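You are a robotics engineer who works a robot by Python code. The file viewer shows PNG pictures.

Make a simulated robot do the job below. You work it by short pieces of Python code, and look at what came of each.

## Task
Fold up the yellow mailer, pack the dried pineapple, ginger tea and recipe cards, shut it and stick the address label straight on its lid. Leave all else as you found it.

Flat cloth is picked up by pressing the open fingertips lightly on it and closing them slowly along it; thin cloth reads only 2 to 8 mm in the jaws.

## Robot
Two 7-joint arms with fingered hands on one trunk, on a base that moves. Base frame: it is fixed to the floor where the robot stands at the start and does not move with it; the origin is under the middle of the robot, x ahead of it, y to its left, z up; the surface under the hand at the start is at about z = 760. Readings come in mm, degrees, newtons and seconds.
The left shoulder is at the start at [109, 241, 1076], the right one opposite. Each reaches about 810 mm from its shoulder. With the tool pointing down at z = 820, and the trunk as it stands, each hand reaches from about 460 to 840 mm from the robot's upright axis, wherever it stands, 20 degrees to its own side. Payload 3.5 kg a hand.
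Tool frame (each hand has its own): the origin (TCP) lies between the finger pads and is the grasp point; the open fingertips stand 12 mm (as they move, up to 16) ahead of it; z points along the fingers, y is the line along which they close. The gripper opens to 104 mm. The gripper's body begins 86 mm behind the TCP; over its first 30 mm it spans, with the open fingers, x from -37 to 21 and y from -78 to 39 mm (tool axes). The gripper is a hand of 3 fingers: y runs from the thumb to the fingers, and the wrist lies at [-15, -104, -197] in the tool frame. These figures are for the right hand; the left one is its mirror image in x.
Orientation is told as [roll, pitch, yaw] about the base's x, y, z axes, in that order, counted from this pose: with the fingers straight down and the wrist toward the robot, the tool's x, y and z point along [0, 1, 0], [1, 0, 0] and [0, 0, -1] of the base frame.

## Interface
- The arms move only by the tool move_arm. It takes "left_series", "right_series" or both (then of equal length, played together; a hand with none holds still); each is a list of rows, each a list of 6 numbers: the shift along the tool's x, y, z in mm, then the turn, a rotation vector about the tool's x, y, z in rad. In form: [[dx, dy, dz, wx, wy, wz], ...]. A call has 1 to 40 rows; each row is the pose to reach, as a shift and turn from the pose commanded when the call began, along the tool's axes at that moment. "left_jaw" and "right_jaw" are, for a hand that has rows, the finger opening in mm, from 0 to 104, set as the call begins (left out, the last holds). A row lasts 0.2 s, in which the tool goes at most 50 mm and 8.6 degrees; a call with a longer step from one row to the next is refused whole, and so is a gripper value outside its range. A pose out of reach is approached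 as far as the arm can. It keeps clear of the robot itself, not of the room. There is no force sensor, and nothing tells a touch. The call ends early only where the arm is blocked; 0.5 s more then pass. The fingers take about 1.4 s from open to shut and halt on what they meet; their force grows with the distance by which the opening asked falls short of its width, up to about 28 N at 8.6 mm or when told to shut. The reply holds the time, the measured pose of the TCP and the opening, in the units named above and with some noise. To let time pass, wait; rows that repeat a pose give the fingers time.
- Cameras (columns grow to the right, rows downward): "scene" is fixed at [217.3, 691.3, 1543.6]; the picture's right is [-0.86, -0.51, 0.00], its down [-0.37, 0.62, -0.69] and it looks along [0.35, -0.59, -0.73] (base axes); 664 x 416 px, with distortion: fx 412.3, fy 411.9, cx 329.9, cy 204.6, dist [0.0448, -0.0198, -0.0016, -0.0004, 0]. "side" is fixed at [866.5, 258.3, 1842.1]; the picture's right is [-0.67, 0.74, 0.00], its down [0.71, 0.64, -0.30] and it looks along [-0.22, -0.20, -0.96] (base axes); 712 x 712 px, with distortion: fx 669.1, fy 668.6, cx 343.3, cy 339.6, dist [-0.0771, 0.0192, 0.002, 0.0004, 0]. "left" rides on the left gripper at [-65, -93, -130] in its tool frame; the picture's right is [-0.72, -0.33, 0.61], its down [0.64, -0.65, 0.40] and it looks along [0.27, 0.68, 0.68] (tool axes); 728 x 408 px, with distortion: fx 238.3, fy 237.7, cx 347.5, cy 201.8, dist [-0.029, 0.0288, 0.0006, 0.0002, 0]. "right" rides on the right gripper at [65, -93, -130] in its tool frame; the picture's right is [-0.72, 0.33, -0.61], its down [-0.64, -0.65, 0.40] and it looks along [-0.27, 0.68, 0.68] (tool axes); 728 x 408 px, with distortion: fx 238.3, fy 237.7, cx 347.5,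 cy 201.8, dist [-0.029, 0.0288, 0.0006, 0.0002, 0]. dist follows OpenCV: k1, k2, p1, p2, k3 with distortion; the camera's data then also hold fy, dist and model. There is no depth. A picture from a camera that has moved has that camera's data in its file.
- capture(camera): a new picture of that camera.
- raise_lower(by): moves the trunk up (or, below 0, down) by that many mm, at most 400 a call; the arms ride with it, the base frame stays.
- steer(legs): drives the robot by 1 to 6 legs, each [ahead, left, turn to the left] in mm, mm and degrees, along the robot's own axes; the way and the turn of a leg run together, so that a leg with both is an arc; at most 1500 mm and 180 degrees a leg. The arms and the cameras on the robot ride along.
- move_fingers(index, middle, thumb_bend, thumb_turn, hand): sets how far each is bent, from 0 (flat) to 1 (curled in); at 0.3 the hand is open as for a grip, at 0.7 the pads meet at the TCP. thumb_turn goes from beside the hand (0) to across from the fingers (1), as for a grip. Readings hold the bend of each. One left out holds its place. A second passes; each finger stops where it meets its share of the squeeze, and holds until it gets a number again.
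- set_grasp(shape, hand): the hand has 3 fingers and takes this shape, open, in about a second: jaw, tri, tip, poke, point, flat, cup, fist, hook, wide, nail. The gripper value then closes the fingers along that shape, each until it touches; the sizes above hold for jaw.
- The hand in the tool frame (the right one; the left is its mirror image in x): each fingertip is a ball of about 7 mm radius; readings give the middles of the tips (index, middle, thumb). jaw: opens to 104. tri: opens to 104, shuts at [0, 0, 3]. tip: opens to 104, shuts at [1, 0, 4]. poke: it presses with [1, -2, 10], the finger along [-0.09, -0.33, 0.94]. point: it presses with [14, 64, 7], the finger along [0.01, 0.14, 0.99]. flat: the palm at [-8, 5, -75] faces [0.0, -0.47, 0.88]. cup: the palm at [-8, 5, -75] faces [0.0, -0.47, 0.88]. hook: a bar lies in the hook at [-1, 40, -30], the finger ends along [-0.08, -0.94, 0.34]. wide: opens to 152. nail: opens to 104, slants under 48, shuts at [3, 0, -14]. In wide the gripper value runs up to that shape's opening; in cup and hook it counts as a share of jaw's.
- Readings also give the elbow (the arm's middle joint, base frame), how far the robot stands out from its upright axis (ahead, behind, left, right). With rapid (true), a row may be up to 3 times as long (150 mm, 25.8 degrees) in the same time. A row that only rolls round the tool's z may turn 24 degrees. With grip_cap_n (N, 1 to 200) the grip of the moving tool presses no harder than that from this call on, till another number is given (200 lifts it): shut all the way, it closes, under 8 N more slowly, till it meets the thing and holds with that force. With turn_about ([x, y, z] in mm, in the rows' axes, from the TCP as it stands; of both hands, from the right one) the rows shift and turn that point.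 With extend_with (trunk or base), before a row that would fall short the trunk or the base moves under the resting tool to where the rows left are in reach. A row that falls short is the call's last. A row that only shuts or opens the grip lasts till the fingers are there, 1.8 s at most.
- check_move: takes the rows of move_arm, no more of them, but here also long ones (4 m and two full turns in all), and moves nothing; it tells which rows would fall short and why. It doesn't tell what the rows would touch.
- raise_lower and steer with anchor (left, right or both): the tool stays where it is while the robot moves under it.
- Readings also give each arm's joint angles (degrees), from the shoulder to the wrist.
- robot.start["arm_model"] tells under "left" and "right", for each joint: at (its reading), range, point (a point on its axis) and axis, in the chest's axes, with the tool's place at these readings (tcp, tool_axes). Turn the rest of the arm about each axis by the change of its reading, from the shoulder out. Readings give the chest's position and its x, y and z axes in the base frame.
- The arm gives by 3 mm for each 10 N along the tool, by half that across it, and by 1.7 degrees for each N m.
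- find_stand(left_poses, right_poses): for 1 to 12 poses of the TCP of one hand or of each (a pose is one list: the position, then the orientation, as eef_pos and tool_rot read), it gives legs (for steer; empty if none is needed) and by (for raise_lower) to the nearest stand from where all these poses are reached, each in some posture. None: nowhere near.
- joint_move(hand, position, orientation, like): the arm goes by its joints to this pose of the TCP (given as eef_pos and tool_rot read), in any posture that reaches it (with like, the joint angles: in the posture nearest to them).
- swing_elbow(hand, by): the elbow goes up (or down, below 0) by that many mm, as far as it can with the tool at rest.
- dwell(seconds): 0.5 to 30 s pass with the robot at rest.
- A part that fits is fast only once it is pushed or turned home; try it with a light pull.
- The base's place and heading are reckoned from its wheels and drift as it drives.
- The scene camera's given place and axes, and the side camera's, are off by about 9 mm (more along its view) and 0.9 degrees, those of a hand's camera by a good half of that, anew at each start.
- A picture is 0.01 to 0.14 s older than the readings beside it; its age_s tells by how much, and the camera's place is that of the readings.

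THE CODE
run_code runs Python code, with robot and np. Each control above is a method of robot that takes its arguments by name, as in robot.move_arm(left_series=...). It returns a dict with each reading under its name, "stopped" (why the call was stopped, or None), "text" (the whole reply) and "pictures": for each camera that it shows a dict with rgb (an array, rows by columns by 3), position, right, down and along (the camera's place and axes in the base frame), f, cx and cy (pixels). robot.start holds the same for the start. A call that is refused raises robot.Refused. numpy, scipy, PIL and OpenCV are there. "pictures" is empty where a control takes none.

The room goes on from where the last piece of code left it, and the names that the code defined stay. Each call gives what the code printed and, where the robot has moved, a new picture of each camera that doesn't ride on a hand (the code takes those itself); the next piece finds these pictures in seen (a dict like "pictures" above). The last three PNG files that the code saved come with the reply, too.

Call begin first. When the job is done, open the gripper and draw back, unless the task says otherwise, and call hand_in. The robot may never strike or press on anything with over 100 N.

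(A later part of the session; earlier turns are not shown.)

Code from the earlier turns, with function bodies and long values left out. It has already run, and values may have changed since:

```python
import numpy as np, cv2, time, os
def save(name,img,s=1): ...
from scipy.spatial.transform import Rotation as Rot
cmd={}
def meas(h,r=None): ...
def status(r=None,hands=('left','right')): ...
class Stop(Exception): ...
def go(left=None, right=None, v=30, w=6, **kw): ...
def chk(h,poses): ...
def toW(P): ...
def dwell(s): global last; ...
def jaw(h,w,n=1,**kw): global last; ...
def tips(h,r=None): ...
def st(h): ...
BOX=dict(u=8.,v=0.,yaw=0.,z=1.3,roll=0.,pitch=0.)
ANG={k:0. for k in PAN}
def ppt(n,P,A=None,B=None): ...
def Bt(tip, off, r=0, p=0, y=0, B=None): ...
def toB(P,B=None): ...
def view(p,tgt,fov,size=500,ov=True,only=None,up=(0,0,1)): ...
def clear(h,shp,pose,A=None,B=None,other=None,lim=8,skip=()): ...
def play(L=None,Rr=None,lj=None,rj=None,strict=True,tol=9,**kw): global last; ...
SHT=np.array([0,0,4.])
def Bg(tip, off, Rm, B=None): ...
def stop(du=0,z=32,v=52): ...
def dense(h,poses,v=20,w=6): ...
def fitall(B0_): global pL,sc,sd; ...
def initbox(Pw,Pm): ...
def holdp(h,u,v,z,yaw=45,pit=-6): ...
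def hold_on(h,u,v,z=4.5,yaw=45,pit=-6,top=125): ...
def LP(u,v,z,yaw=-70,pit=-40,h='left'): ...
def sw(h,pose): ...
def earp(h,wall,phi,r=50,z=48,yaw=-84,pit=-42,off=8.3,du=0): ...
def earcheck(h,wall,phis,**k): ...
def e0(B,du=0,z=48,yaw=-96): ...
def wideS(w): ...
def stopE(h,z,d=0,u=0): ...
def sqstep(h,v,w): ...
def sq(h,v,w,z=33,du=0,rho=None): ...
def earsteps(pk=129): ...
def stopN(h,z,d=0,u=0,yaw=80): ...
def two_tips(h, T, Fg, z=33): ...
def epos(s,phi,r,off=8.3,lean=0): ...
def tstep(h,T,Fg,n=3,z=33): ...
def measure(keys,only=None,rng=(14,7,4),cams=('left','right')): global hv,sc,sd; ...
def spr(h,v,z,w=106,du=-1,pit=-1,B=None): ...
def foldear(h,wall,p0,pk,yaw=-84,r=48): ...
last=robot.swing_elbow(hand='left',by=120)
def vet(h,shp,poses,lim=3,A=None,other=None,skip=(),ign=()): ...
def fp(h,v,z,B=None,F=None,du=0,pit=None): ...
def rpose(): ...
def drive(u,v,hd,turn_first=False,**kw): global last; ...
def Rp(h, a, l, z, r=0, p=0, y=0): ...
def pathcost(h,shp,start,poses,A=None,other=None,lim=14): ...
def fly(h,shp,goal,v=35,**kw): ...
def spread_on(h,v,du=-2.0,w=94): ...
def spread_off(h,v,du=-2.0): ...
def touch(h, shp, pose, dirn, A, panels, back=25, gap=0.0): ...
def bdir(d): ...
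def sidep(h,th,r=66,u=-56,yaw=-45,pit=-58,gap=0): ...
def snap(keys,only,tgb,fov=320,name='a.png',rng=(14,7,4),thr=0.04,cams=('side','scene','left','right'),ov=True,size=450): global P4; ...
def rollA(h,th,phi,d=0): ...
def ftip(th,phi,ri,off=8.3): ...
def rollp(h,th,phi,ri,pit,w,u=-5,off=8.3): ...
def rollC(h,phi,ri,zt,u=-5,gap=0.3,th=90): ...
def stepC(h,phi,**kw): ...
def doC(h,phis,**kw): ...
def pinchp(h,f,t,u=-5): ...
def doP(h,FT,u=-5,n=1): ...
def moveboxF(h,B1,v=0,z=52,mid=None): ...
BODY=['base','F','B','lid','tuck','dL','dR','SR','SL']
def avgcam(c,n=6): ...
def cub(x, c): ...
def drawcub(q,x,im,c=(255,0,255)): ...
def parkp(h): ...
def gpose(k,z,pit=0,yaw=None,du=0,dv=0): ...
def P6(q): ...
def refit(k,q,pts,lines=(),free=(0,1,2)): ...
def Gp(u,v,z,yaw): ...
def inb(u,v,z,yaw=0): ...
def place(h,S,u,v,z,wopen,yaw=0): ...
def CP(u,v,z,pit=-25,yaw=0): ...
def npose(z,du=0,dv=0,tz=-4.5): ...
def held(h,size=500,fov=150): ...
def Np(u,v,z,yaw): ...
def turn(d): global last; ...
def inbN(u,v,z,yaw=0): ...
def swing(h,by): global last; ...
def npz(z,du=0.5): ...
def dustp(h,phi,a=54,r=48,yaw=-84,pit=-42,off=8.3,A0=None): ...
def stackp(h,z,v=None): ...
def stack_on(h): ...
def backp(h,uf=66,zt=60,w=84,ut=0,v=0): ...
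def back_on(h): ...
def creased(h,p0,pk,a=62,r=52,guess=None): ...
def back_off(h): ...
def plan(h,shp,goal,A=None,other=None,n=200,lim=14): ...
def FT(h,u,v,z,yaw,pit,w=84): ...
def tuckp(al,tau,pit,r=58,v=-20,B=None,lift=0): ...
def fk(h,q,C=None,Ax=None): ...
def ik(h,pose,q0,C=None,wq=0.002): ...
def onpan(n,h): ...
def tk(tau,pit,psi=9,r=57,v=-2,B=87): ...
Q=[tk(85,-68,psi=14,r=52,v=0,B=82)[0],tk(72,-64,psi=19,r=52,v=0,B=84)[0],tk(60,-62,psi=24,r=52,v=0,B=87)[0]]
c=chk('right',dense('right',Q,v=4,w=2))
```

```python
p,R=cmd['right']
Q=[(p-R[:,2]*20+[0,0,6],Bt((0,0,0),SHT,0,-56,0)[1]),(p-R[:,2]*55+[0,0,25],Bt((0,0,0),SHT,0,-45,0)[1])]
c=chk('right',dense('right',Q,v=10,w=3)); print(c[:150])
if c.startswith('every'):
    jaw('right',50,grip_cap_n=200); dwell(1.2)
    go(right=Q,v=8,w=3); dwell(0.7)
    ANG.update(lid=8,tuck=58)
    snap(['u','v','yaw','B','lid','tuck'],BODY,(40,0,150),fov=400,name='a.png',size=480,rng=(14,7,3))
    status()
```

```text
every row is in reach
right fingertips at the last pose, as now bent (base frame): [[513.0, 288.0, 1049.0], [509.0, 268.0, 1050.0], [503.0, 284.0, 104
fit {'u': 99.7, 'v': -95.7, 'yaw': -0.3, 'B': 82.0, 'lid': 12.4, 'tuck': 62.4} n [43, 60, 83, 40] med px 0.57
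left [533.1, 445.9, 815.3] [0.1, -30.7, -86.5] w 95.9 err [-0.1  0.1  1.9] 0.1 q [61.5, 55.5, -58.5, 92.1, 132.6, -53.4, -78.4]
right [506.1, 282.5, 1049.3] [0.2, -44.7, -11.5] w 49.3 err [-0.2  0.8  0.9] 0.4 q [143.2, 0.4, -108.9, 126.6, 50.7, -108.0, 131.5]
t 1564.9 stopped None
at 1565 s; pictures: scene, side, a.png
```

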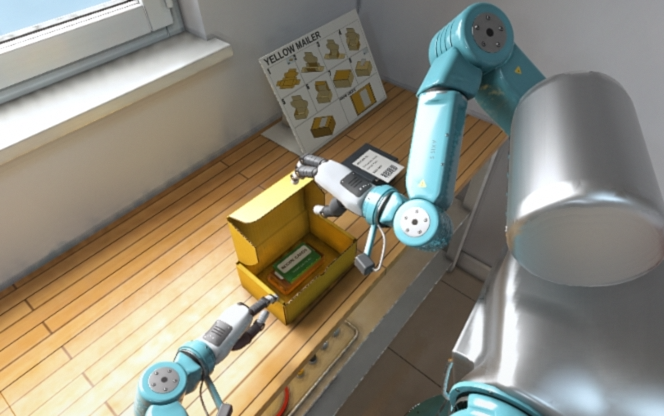

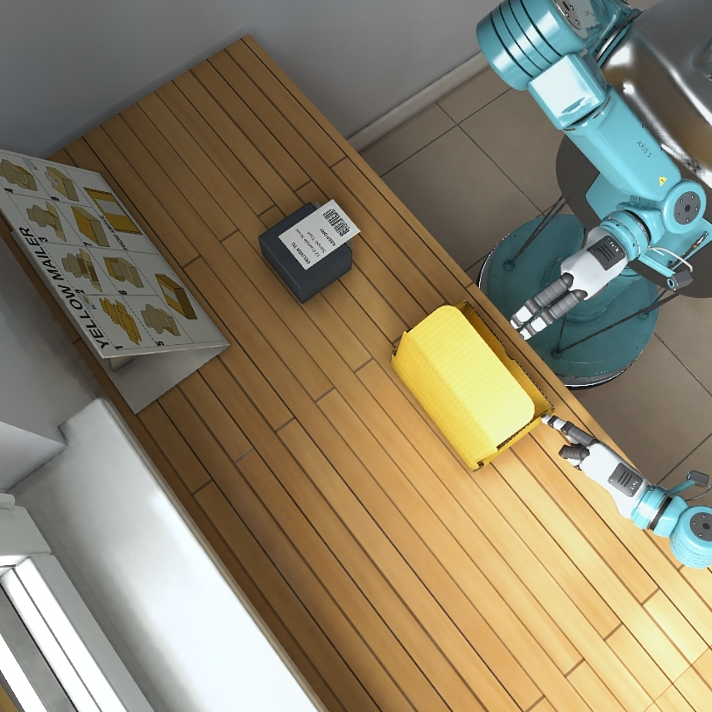

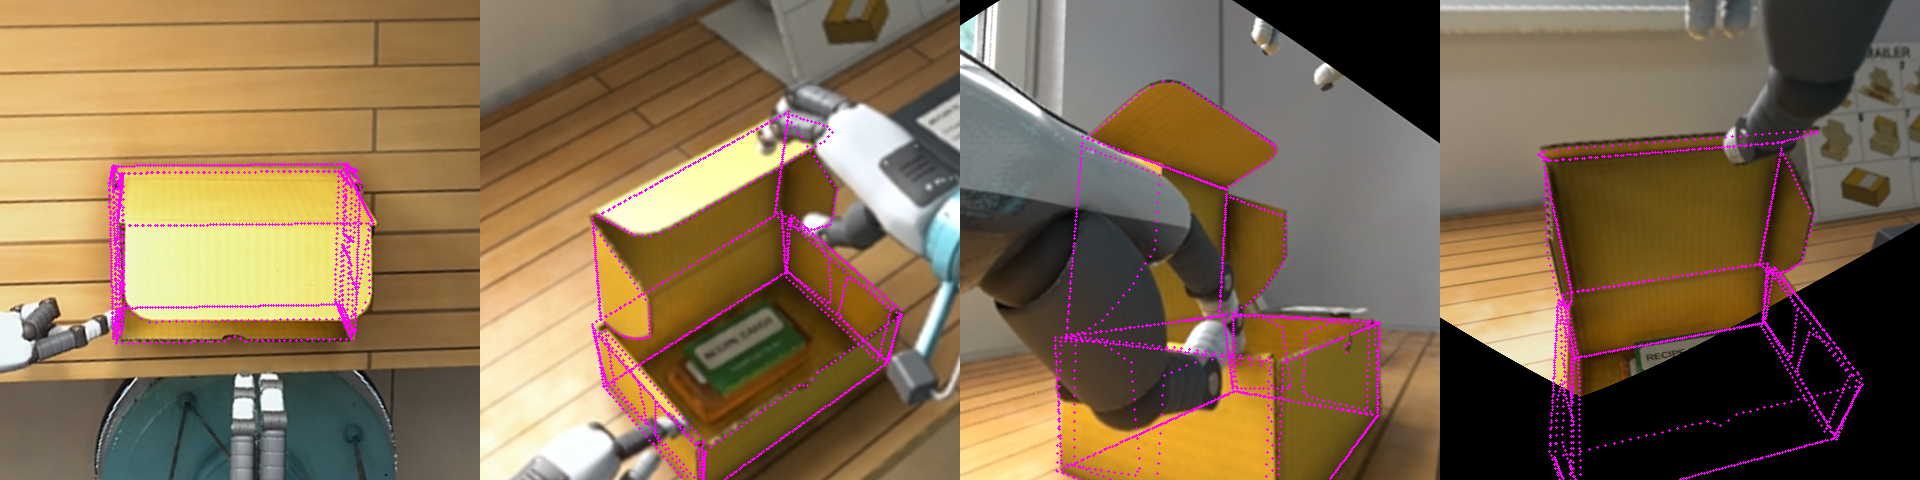

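```python
def lidA(th,tau,B=86):
    A=dict(ANG); A.update(B=B,lid=th+90-B,tuck=tau); return A
def fingc(th,a,B=86,gap=8.5):
    A=lidA(th,62,B); return toB(ppt('lid',[[288-a,0,-gap]],A)[0])
def thumbc(th,tau,r,B=86,gap=8.6):
    A=lidA(th,tau,B); return toB(ppt('tuck',[[288+r,0,-gap]],A)[0])
def fpose(th,a,pit,w,v=15,B=86,gap=8.5):
    F=fingc(th,a,B,gap); return Bt((F[0],v,F[2]),(0,6.6+w/2,3.9),0,pit,0)
def cp(th,tau,a,r,v=15,B=86):
    F=fingc(th,a,B); T=thumbc(th,tau,r,B); d=F-T; D=np.hypot(d[0],d[2]); w=D-14.2
    pit=-np.degrees(np.arctan2(d[2],d[0]))-np.degrees(np.arctan2(1.1,D))
    return fpose(th,a,pit,w,v,B),w,pit
for th,tau,a,r in [(38,62,45,50),(40,66,48,48),(44,75,48,48),(48,85,48,47),(52,95,48,46),(56,101,48,45),(60,101,48,44),(64,101,48,41),(68,101,48,37)]:
    q,w,pit=cp(th,tau,a,r); A=lidA(th,tau); tip=toB(ppt('tuck',[[362,0,0]],A)[0])
    qq,e=ik('right',q,np.array(last['right_joint angles']))
    print(th,tau,'w',round(w,1),'pit',round(pit,1),'tip',np.round(tip[[0,2]]),'thumb',np.round(thumbc(th,tau,r)[[0,2]]),'sw',sw('right',q),round(e,1),clear('right',wideS(w),q,A,lim=6,other=('point',cmd['left'])))
print(toB(ppt('F',[[-151.5,50,0]])[0]))
for th,a,pit in [(4.4,22,5),(12,26,10),(20,32,15),(26,36,20),(32,40,22),(38,45,21)]:
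    q=fpose(th,a,pit,104,B=84); A=lidA(th,62,84); qq,e=ik('right',q,np.array(last['right_joint angles']))
    print(th,sw('right',q),np.round(qq),round(e,1),clear('right',wideS(104),q,A,lim=15))
```

```text
38 62 w 76.1 pit 18.7 tip [-81. 176.] thumb [-58. 189.] sw 463 0.0 {'lid:mtip': 0.3, 'lid:itip': 0.4, 'tuck:ttip': 0.3}
40 66 w 75.6 pit 16.4 tip [-83. 166.] thumb [-60. 181.] sw 454 0.0 {'lid:mtip': 0.3, 'lid:itip': 0.4, 'tuck:ttip': 0.3}
44 75 w 72.4 pit 7.8 tip [-83. 144.] thumb [-65. 164.] sw 424 0.0 {'lid:mtip': 0.4, 'lid:itip': 0.3, 'tuck:ttip': 0.2}
48 85 w 67.4 pit -0.7 tip [-79. 122.] thumb [-65. 147.] sw 399 0.0 {'lid:mtip': 0.4, 'lid:itip': 0.2, 'tuck:ttip': 0.2}
52 95 w 61.9 pit -9.2 tip [-72. 103.] thumb [-64. 132.] sw 379 0.0 {'lid:mtip': 0.4, 'lid:itip': 0.1, 'tuck:ttip': 0.1}
56 101 w 58.2 pit -15.5 tip [-66.  90.] thumb [-62. 120.] sw 367 0.0 {'lid:mtip': 0.4, 'lid:itip': 0.0, 'tuck:ttip': 0.1}
60 101 w 57.6 pit -18.9 tip [-66.  80.] thumb [-65. 111.] sw 361 0.0 {'lid:mtip': 0.4, 'lid:itip': 0.0, 'tuck:ttip': 0.1}
64 101 w 55.8 pit -20.9 tip [-66.  70.] thumb [-65. 104.] sw 359 0.0 {'lid:mtip': 0.4, 'lid:itip': 0.1, 'tuck:ttip': 0.1}
68 101 w 53.6 pit -22.2 tip [-65.  60.] thumb [-66.  98.] sw 358 0.0 {'lid:mtip': 0.4, 'lid:itip': 0.1, 'tuck:ttip': 0.1}
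[-76.59708703  50.          81.60518425]
4.4 453 [123.  10. -97.  89.  77. -85.  88.] 0.0 {'lid:mtip': 0.6, 'lid:m2': 8.1, 'lid:i2': -2.5, 'lid:itip': -1.2, 'lid:i1': 9.8, 'tuck:mtip': 8.8, 'tuck:m2': 8.6, 'tuck:i2': -2.5, 'tuck:itip': 1.4, 'tuck:i1': 8.9}
12 458 [123.  10. -96.  88.  82. -86.  86.] 0.0 {'lid:mtip': 0.5, 'lid:m2': 11.8, 'lid:i2': 1.9, 'lid:itip': -0.0, 'lid:i1': 10.1, 'tuck:mtip': 14.4, 'tuck:m2': 14.3, 'tuck:i2': 2.9, 'tuck:t2': 10.8, 'tuck:itip': 6.7, 'tuck:ttip': 14.5, 'tuck:i1': 10.1}
20 464 [123.   9. -96.  86.  87. -86.  84.] 0.0 {'lid:mtip': 0.5, 'lid:m2': 15.0, 'lid:i2': 5.3, 'lid:itip': 0.2, 'lid:i1': 13.3, 'tuck:i2': 9.7, 'tuck:t2': 8.7, 'tuck:itip': 14.1, 'tuck:ttip': 7.9, 'tuck:i1': 13.3}
26 473 [122.   9. -95.  83.  91. -87.  82.] 0.0 {'lid:mtip': 0.4, 'lid:itip': 0.4, 'lid:i2': 7.9, 'tuck:ttip': 7.9}
32 473 [121.   9. -96.  83.  92. -87.  82.] 0.0 {'lid:mtip': 0.4, 'lid:itip': 0.6, 'lid:i2': 9.6, 'tuck:ttip': 13.8}
38 464 [121.   9. -96.  86.  91. -86.  84.] 0.0 {'lid:mtip': 0.3, 'lid:itip': 0.7, 'lid:i2': 10.6}
at 1565 s; pictures: none, as the robot has not moved
```

```python
jaw('right',104); dwell(0.5)
S104=wideS(104); oth=('point',cmd['left'])
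q0=fpose(4.4,28,8,104,B=82,gap=19); qa=(q0[0]+[0,0,75],q0[1])
print(clear('right',S104,q0,lim=15),clear('right',S104,qa,lim=25))
fly('right',S104,qa,other=oth,lim=14)
if vet('right',S104,[q0],lim=8,other=oth):
    go(right=q0,v=12)
    Q=[fpose(th,a,pit,104,B=85) for th,a,pit in [(8,28,8),(14,29,11),(20,32,15),(26,36,19)]]
    c=chk('right',dense('right',Q,v=8,w=3)); print(c[:80])
    if c.startswith('every'): go(right=Q,v=6,w=3); dwell(0.5)
    ANG.update(lidA(26,62,87))
    snap(['u','v','yaw','B','lid','tuck'],BODY,(0,0,130),fov=400,name='a.png',size=480,rng=(14,7,3))
    print(onpan('lid','right')); st('right'); st('left')
```

```text
{'lid:itip': 9.8, 'lid:mtip': 10.9, 'lid:i1': 11.1, 'lid:i2': 8.2, 'tuck:i2': 8.2, 'tuck:t2': 2.7, 'tuck:itip': 13.8, 'tuck:t1': 5.8, 'tuck:i1': 11.1} {}
plan right 1 legs, cost 7 min clear 14
right 4 rows {'tuck:t2': (2.7, 3), 'tuck:t1': (5.8, 3)} OK
every row is in reach
right fingertips at the last pose, as now bent (base frame
fit {'u': 100.0, 'v': -96.7, 'yaw': 0.1, 'B': 92.7, 'lid': 17.4, 'tuck': 66.5} n [21, 61, 87, 49] med px 0.47
[[249.5, 21.3, -10.7], [247.4, 4.6, -9.5], [324.6, 17.6, 80.8]]
right tips [[143.2, -75.3, 177.4], [142.8, -92.0, 175.0], [31.4, -79.2, 216.3]] err [1.  0.1 0.5] 0.5 loc [[5.8, 59.1, 1.9], [-10.9, 59.7, 4.2], [0.7, -59.2, 2.3]] w 97.1
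left tips [[48.7, 14.3, 87.5], [50.9, 106.0, 100.5], [36.1, 52.8, 94.9]] err [-0.3  0.1  2.3] 0.1 loc [[-14.9, 61.9, -0.2], [10.2, -7.3, -56.4], [-17.4, 30.9, -27.2]] w 0.1
at 1578 s; pictures: scene, side, a.png
```

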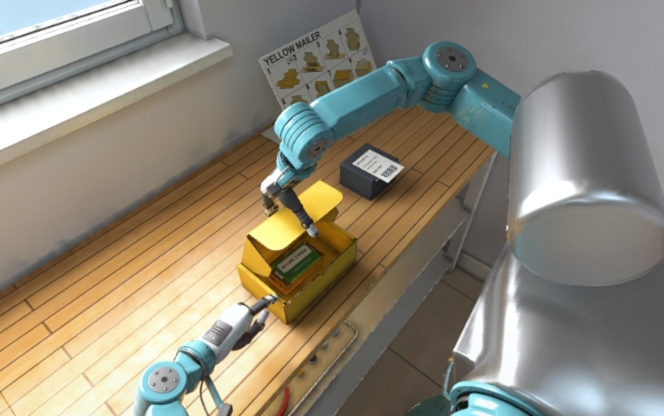

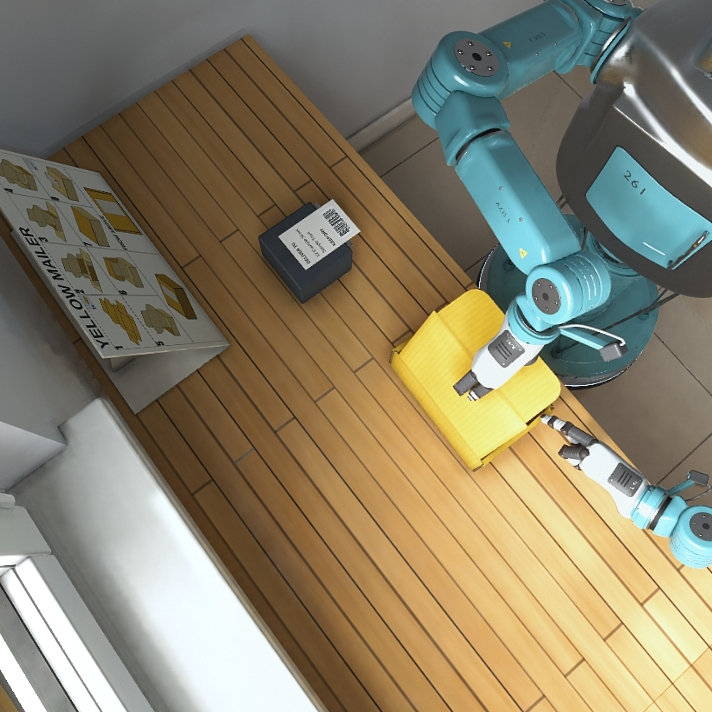

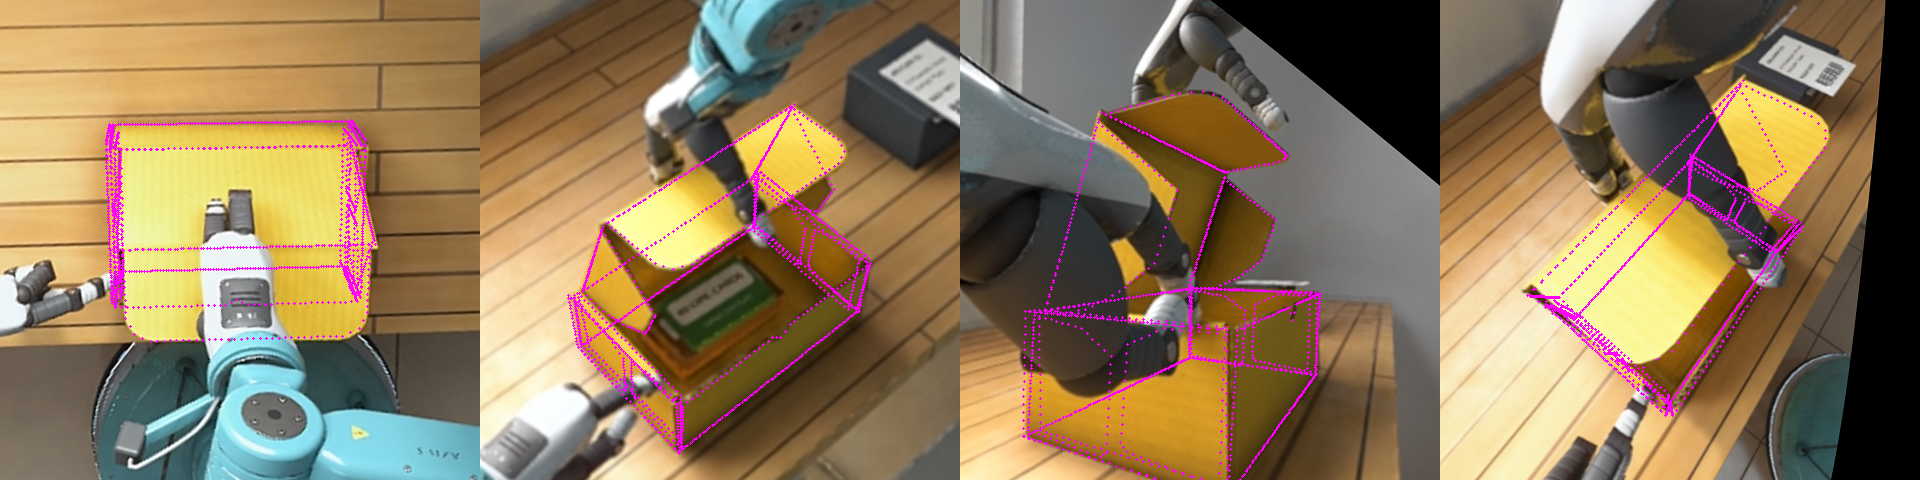

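```python
go(right=[fpose(th,a,pit,104,B=85) for th,a,pit in [(20,32,15),(14,29,11)]],v=6,w=3)
p,R=cmd['left']; go(left=(p+[0,0,11],R),v=4); dwell(0.5)
ANG.update(lidA(11,65,88))
snap(['u','v','yaw','B','lid','tuck'],BODY,(-50,107,85),fov=200,name='a.png',size=480,rng=(10,5,3))
go(left=LP(-57,107.5,95,yaw=-75,pit=-30),v=5)
for z in (90,87,85):
    go(left=LP(-57,107.5,z,yaw=-75,pit=-30),v=3); dwell(0.5); e=meas('left')[0][2]-cmd['left'][0][2]
    print(z,np.round(toB(tips('left')[0]),1),round(e,1))
    if e>2.6: break
Q=[fpose(th,a,pit,104,B=90) for th,a,pit in [(16,32,15),(22,36,19),(30,40,22),(38,46,22)]]
c=chk('right',dense('right',Q,v=8,w=3)); print(c[:80])
if c.startswith('every'): go(right=Q,v=6,w=3); dwell(0.5)
ANG.update(lidA(36,66,92))
snap(['u','v','yaw','B','lid','tuck'],BODY,(0,0,130),fov=400,name='b.png',size=480,rng=(10,5,3))
print(onpan('lid','right'),onpan('tuck','right')); st('right'); print(np.round(toB(tips('left')[0]),1))
```

```text
fit {'u': 101.1, 'v': -95.5, 'yaw': 0.7, 'B': 91.3, 'lid': 9.7, 'tuck': 65.2} n [17, 59, 83, 59] med px 0.51
90 [-56.6 107.3  90.3] 0.6
87 [-56.5 104.9  89.5] 0.7
85 [-57.7 106.3  89.5] 3.0
every row is in reach
right fingertips at the last pose, as now bent (base frame
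fit {'u': 99.5, 'v': -97.2, 'yaw': -0.6, 'B': 91.8, 'lid': 33.7, 'tuck': 64.9} n [37, 69, 73, 30] med px 0.54
[[242.7, 23.6, -10.5], [242.2, 7.8, -9.7], [342.5, 17.0, 53.0]] [[259.3, 23.6, 36.6], [259.7, 7.8, 37.4], [359.1, 17.0, -26.9]]
right tips [[123.6, -73.8, 162.0], [123.1, -89.6, 161.1], [13.9, -79.2, 206.4]] err [-0.2  1.3  2.4] 0.4 loc [[5.5, 59.2, 2.0], [-10.3, 59.0, 3.0], [0.7, -59.2, 2.3]] w 101.4
[-56.6 105.9  90. ]
at 1590 s; pictures: scene, side, a.png, b.png
```

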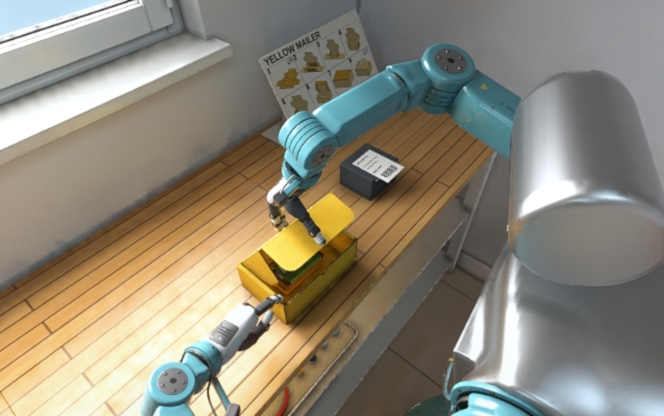

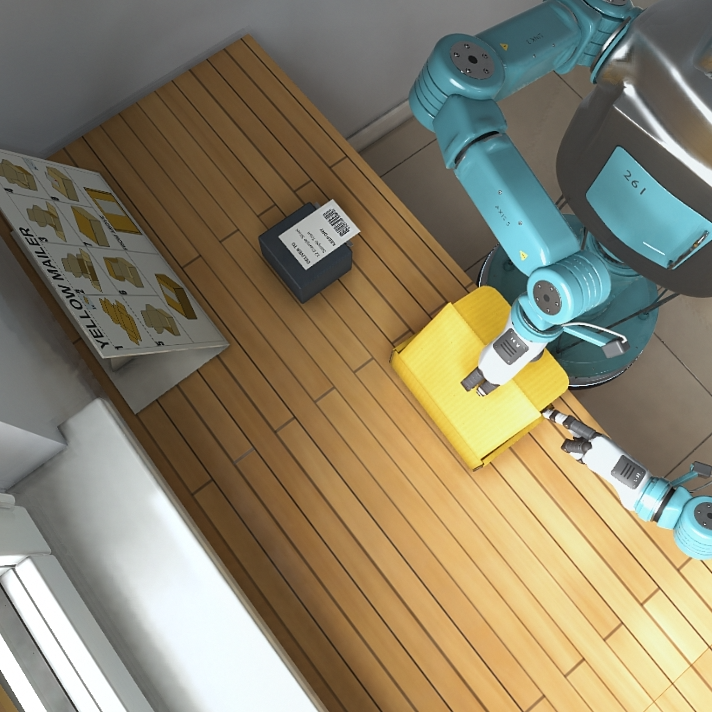

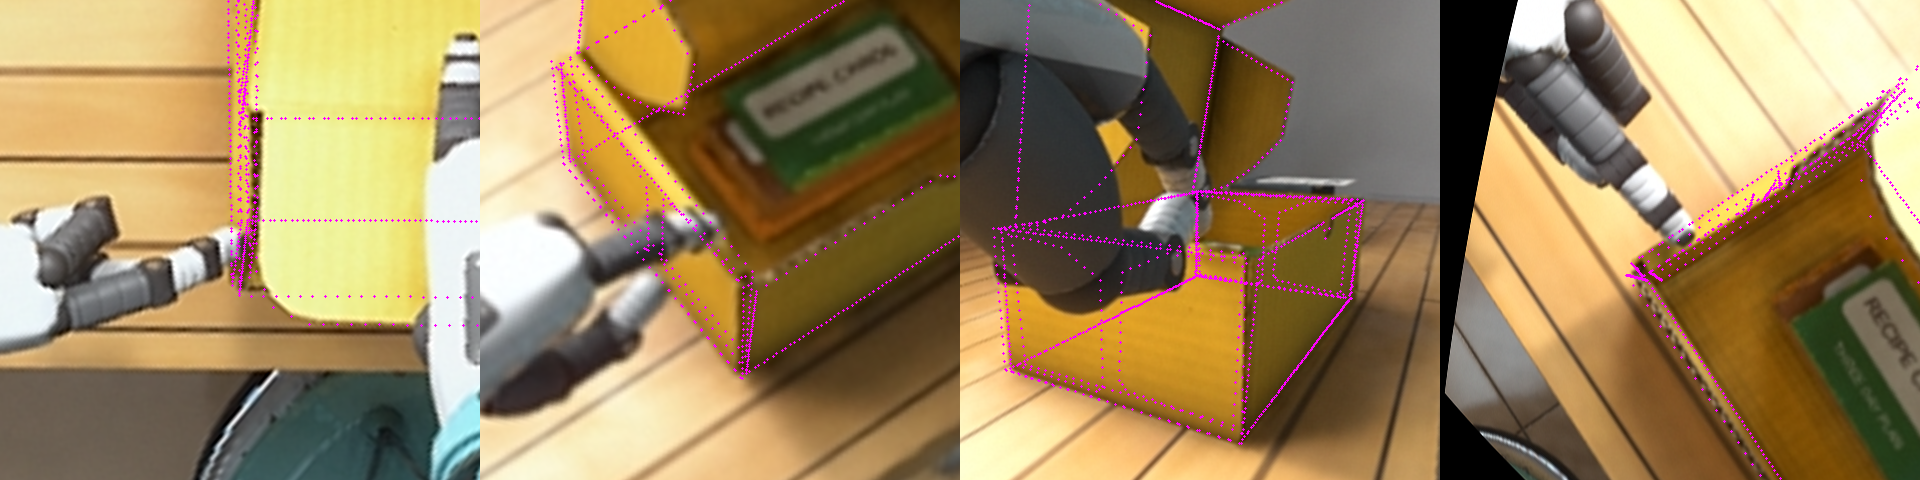

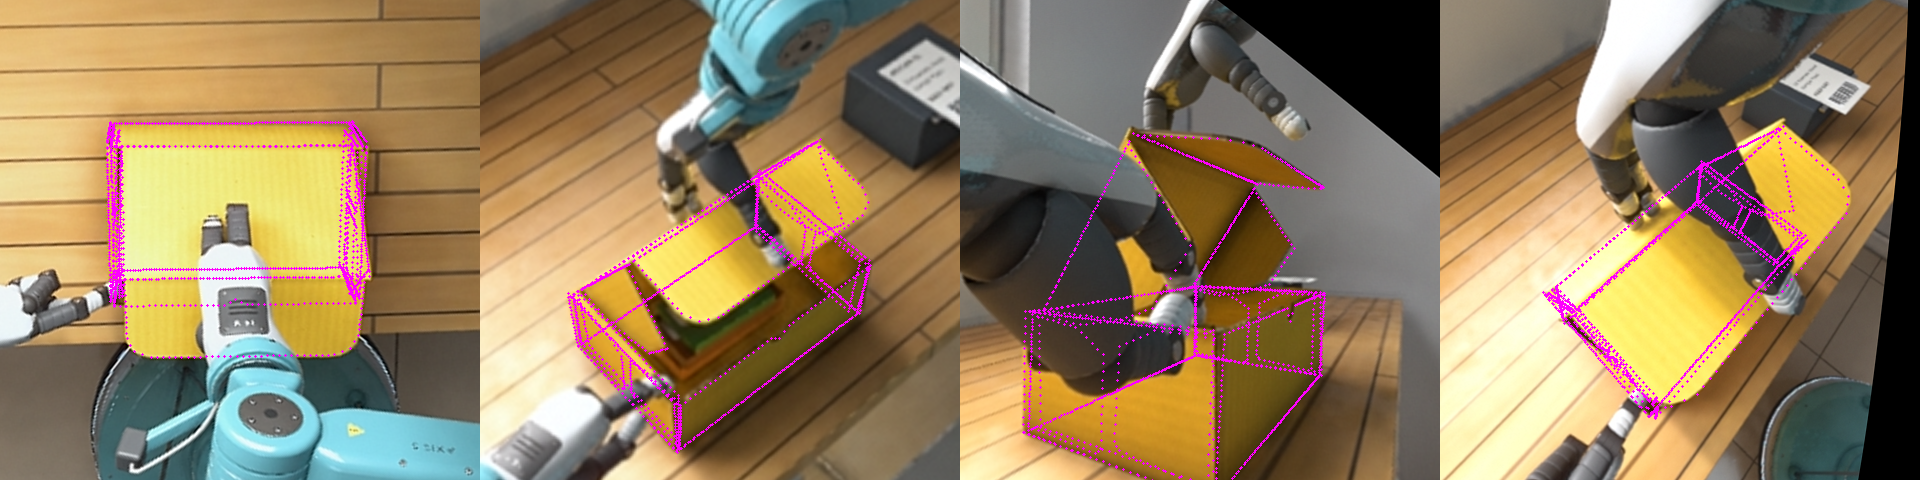

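```python
def cstep(th,tau,a,r,B=90,v=4,dw=0):
    q,w,pit=cp(th,tau,a,r,B=B); L=dense('right',[q],v=v,w=2)
    c=chk('right',L)
    if not c.startswith('every'): raise Stop(c[:200])
    w=w+dw
    if abs(w-cstep.w)>=3.05: cstep.w=w
    play(Rr=L,rj=float(cstep.w)); dwell(0.5)
    print((th,tau),'w cmd',round(cstep.w,1),'want',round(w,1),'pit',round(pit,1),'tips box',[np.round(toB(t),1)[[0,2]].tolist() for t in tips('right')],'want',np.round(fingc(th,a,B)[[0,2]],1),np.round(thumbc(th,tau,r,B)[[0,2]],1),'loc y',[t[1] for t in last['right_fingertips']])
cstep.w=104
cstep(38,62,46,50,v=6,dw=4)
cstep(42,76,47,49)
cstep(46,87,48,48)
ANG.update(lidA(46,85,90))
snap(['u','v','yaw','B','lid','tuck'],BODY,(-20,0,110),fov=360,name='b.png',size=480,rng=(10,5,3))
print(onpan('lid','right'),onpan('tuck','right')); st('right'); print(np.round(toB(tips('left')[0]),1))
```

```text
(38, 62) w cmd 80.9 want 80.9 pit 19.1 tips box [[20.1, 160.3], [22.2, 160.3], [-63.1, 190.0]] want [ 21.7 158.2] [-64.1 189. ] loc y [44.0, 46.1, -44.3]
(42, 76) w cmd 72.0 want 72.0 pit 8.5 tips box [[11.4, 155.4], [15.7, 154.9], [-68.4, 169.1]] want [ 17.1 153.9] [-68.  167.7] loc y [38.1, 42.5, -42.9]
(46, 87) w cmd 67.2 want 67.2 pit -0.2 tips box [[10.2, 151.1], [12.3, 151.7], [-73.1, 154.2]] want [ 12.9 149.2] [-68.5 150. ] loc y [39.3, 41.5, -44.0]
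fit {'u': 96.7, 'v': -98.9, 'yaw': -2.6, 'B': 96.6, 'lid': 38.2, 'tuck': 89.1} n [54, 76, 65, 35] med px 0.51
[[235.9, 23.3, -14.3], [234.4, 6.1, -16.7], [296.5, 14.9, 42.5]] [[272.8, 23.3, 51.9], [270.4, 6.1, 53.3], [330.6, 14.9, -7.8]]
right tips [[110.0, -76.2, 151.1], [111.9, -93.4, 151.7], [26.6, -80.8, 154.2]] err [-1.7  0.3  2.7] 0.9 loc [[6.1, 39.3, 4.2], [-11.1, 41.5, 3.5], [0.1, -44.0, 2.0]] w 66.8
[-59.1 107.9  89. ]
at 1596 s; pictures: scene, side, b.png
```

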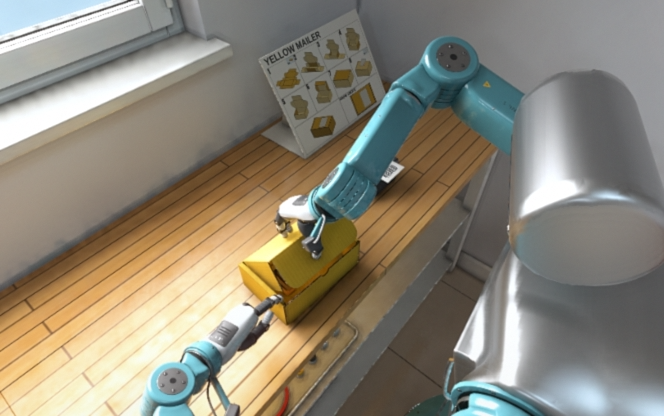

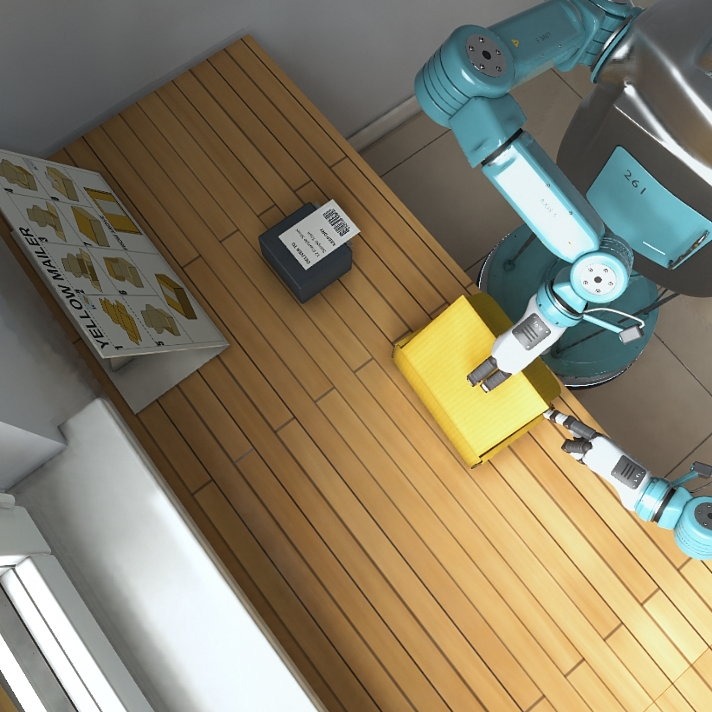

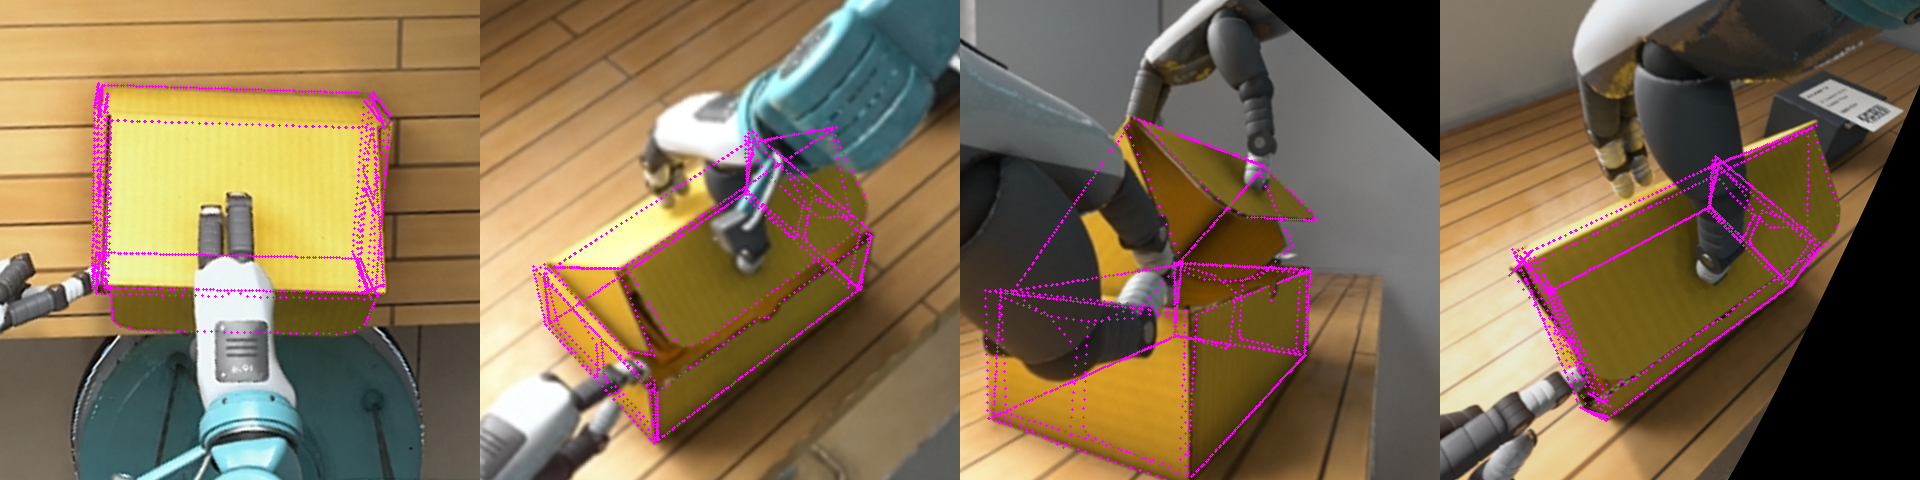

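```python
def tipnow(): 
    return [np.round(toB(ppt('tuck',[[362,v,0]])[0]),1)[[0,2]].tolist() for v in (75,-75)],'F top',np.round(toB(ppt('F',[[-151.5,50,0]])[0]),1)[[0,2]].tolist()
print(tipnow())
cstep(49,97,49,43,B=91)
cstep(53,104,49,43,B=89)
ANG.update(lidA(52,101,91))
snap(['u','v','yaw','B','F','lid','tuck'],BODY,(-50,0,100),fov=300,name='b.png',size=480,rng=(10,5,3))
print(onpan('lid','right'),onpan('tuck','right')); st('right'); print(np.round(toB(tips('left')[0]),1)); print(tipnow())
```

```text
([[-88.0, 126.7], [-88.0, 126.7]], 'F top', [-76.6, 81.6])
(49, 97) w cmd 59.7 want 59.7 pit -4.8 tips box [[5.8, 146.1], [7.0, 146.9], [-67.5, 141.8]] want [  8.8 145.4] [-65.  140.3] loc y [34.1, 35.4, -39.3]
(53, 104) w cmd 56.1 want 56.1 pit -12.0 tips box [[2.2, 141.0], [4.9, 141.3], [-65.9, 128.2]] want [  7.2 141. ] [-61.7 127.5] loc y [31.4, 34.1, -37.9]
fit {'u': 93.2, 'v': -98.0, 'yaw': -2.4, 'B': 94.2, 'F': 88.7, 'lid': 47.8, 'tuck': 106.6} n [47, 73, 74, 82] med px 0.71
[[234.6, 20.0, -10.7], [232.8, 3.8, -12.6], [280.5, 14.3, 41.3]] [[293.0, 20.0, 54.2], [291.7, 3.8, 56.5], [329.7, 14.3, -4.6]]
right tips [[99.8, -78.2, 141.0], [101.7, -94.5, 141.3], [31.5, -81.0, 128.2]] err [-1.8  0.5  0.7] 0.6 loc [[5.4, 31.4, 3.7], [-10.8, 34.1, 3.9], [-0.6, -37.9, 2.8]] w 55.2
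[-54.8 106.8  89.4]
([[-69.8, 96.4], [-69.8, 96.4]], 'F top', [-72.9, 81.8])
at 1599 s; pictures: scene, side, b.png
```

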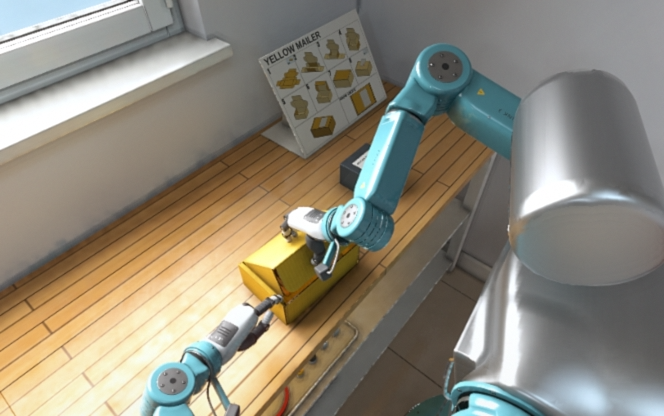

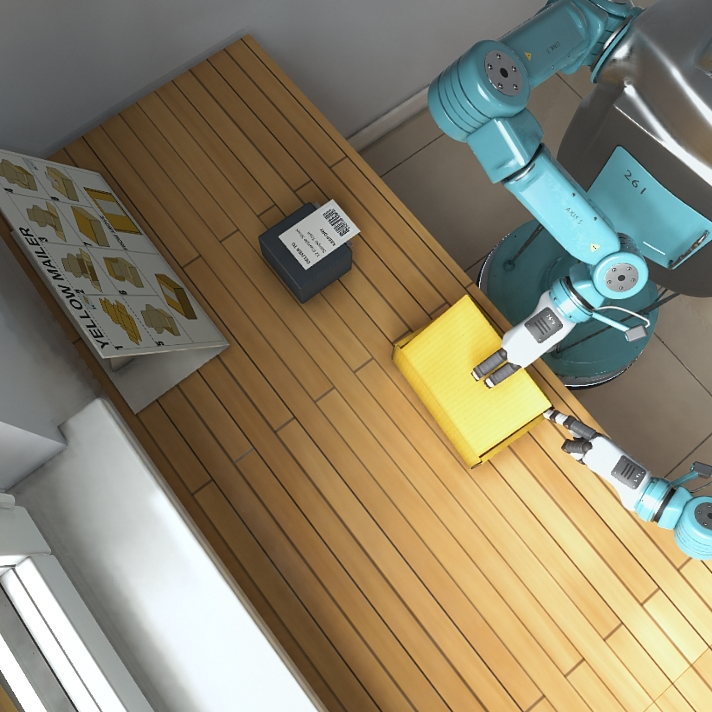

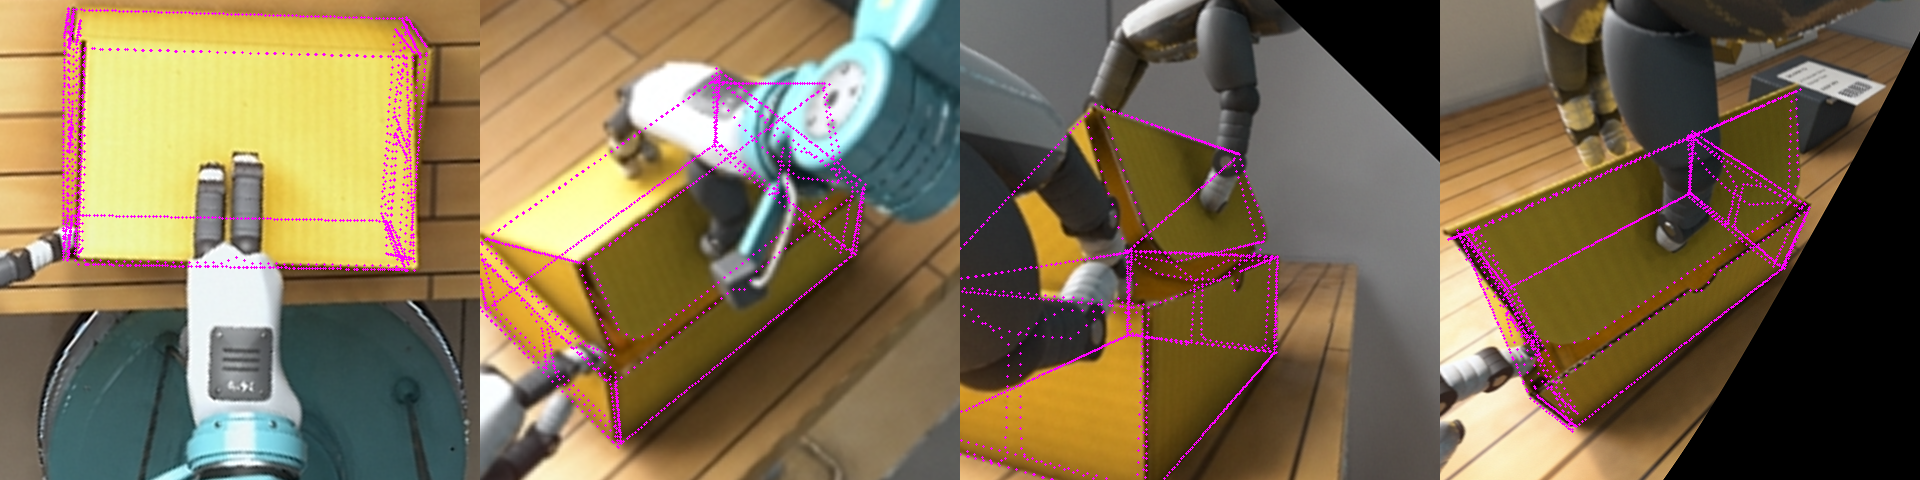

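```python
def arc(pose,deg,du=0,dz=0,hinge=(68,81)):
    H=ppt('base',[[hinge[0],0,hinge[1]-BOX['z']]])[0]; ax=bdir([0,-1,0]); Rm=Rot.from_rotvec(np.array(ax)/np.linalg.norm(ax)*np.radians(deg)).as_matrix()
    return (H+Rm@(pose[0]-H)+bdir([du,0,dz]),Rm@pose[1])
q=arc(cmd['right'],4,du=3.5); print(np.round(toB(q[0])-toB(cmd['right'][0]),1))
c=chk('right',dense('right',[q],v=3,w=1.5)); print(c[:40])
go(right=q,v=2.5,w=1.5); dwell(0.5)
ANG['lid']+=4
snap(['u','v','yaw','B','F','lid','tuck'],BODY,(-70,0,85),fov=260,name='b.png',size=480,rng=(6,4,3))
tg=toW(ppt('base',[(-70,0,85)])[0])
save('a.png',np.hstack([view(P4[c],tg,260,640,ov=False) for c in ('scene','left','right')]))
print(onpan('lid','right'),onpan('tuck','right')); st('right'); print(np.round(toB(tips('left')[0]),1)); print(tipnow())
```

```text
[-0.2 -0.  -6.6]
every row is in reach
right fingertips a
fit {'u': 91.3, 'v': -93.3, 'yaw': -2.3, 'B': 97.7, 'F': 90.7, 'lid': 46.3, 'tuck': 109.2} n [18, 46, 73, 77] med px 0.66
[[226.0, 15.9, -17.4], [225.8, -1.5, -17.4], [271.4, 10.3, 37.2]] [[292.0, 15.9, 64.2], [292.1, -1.5, 64.4], [328.6, 10.3, 3.4]]
right tips [[101.7, -77.8, 138.7], [101.2, -95.2, 138.6], [32.7, -80.7, 121.2]] err [-3.   0.3  2.3] 0.6 loc [[6.2, 34.9, 4.1], [-11.2, 35.2, 4.3], [-0.1, -36.0, 2.7]] w 55.8
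[-52.4 103.3  88.7]
([[-71.9, 90.2], [-71.9, 90.2]], 'F top', [-70.0, 81.8])
at 1601 s; pictures: scene, side, b.png, a.png
```

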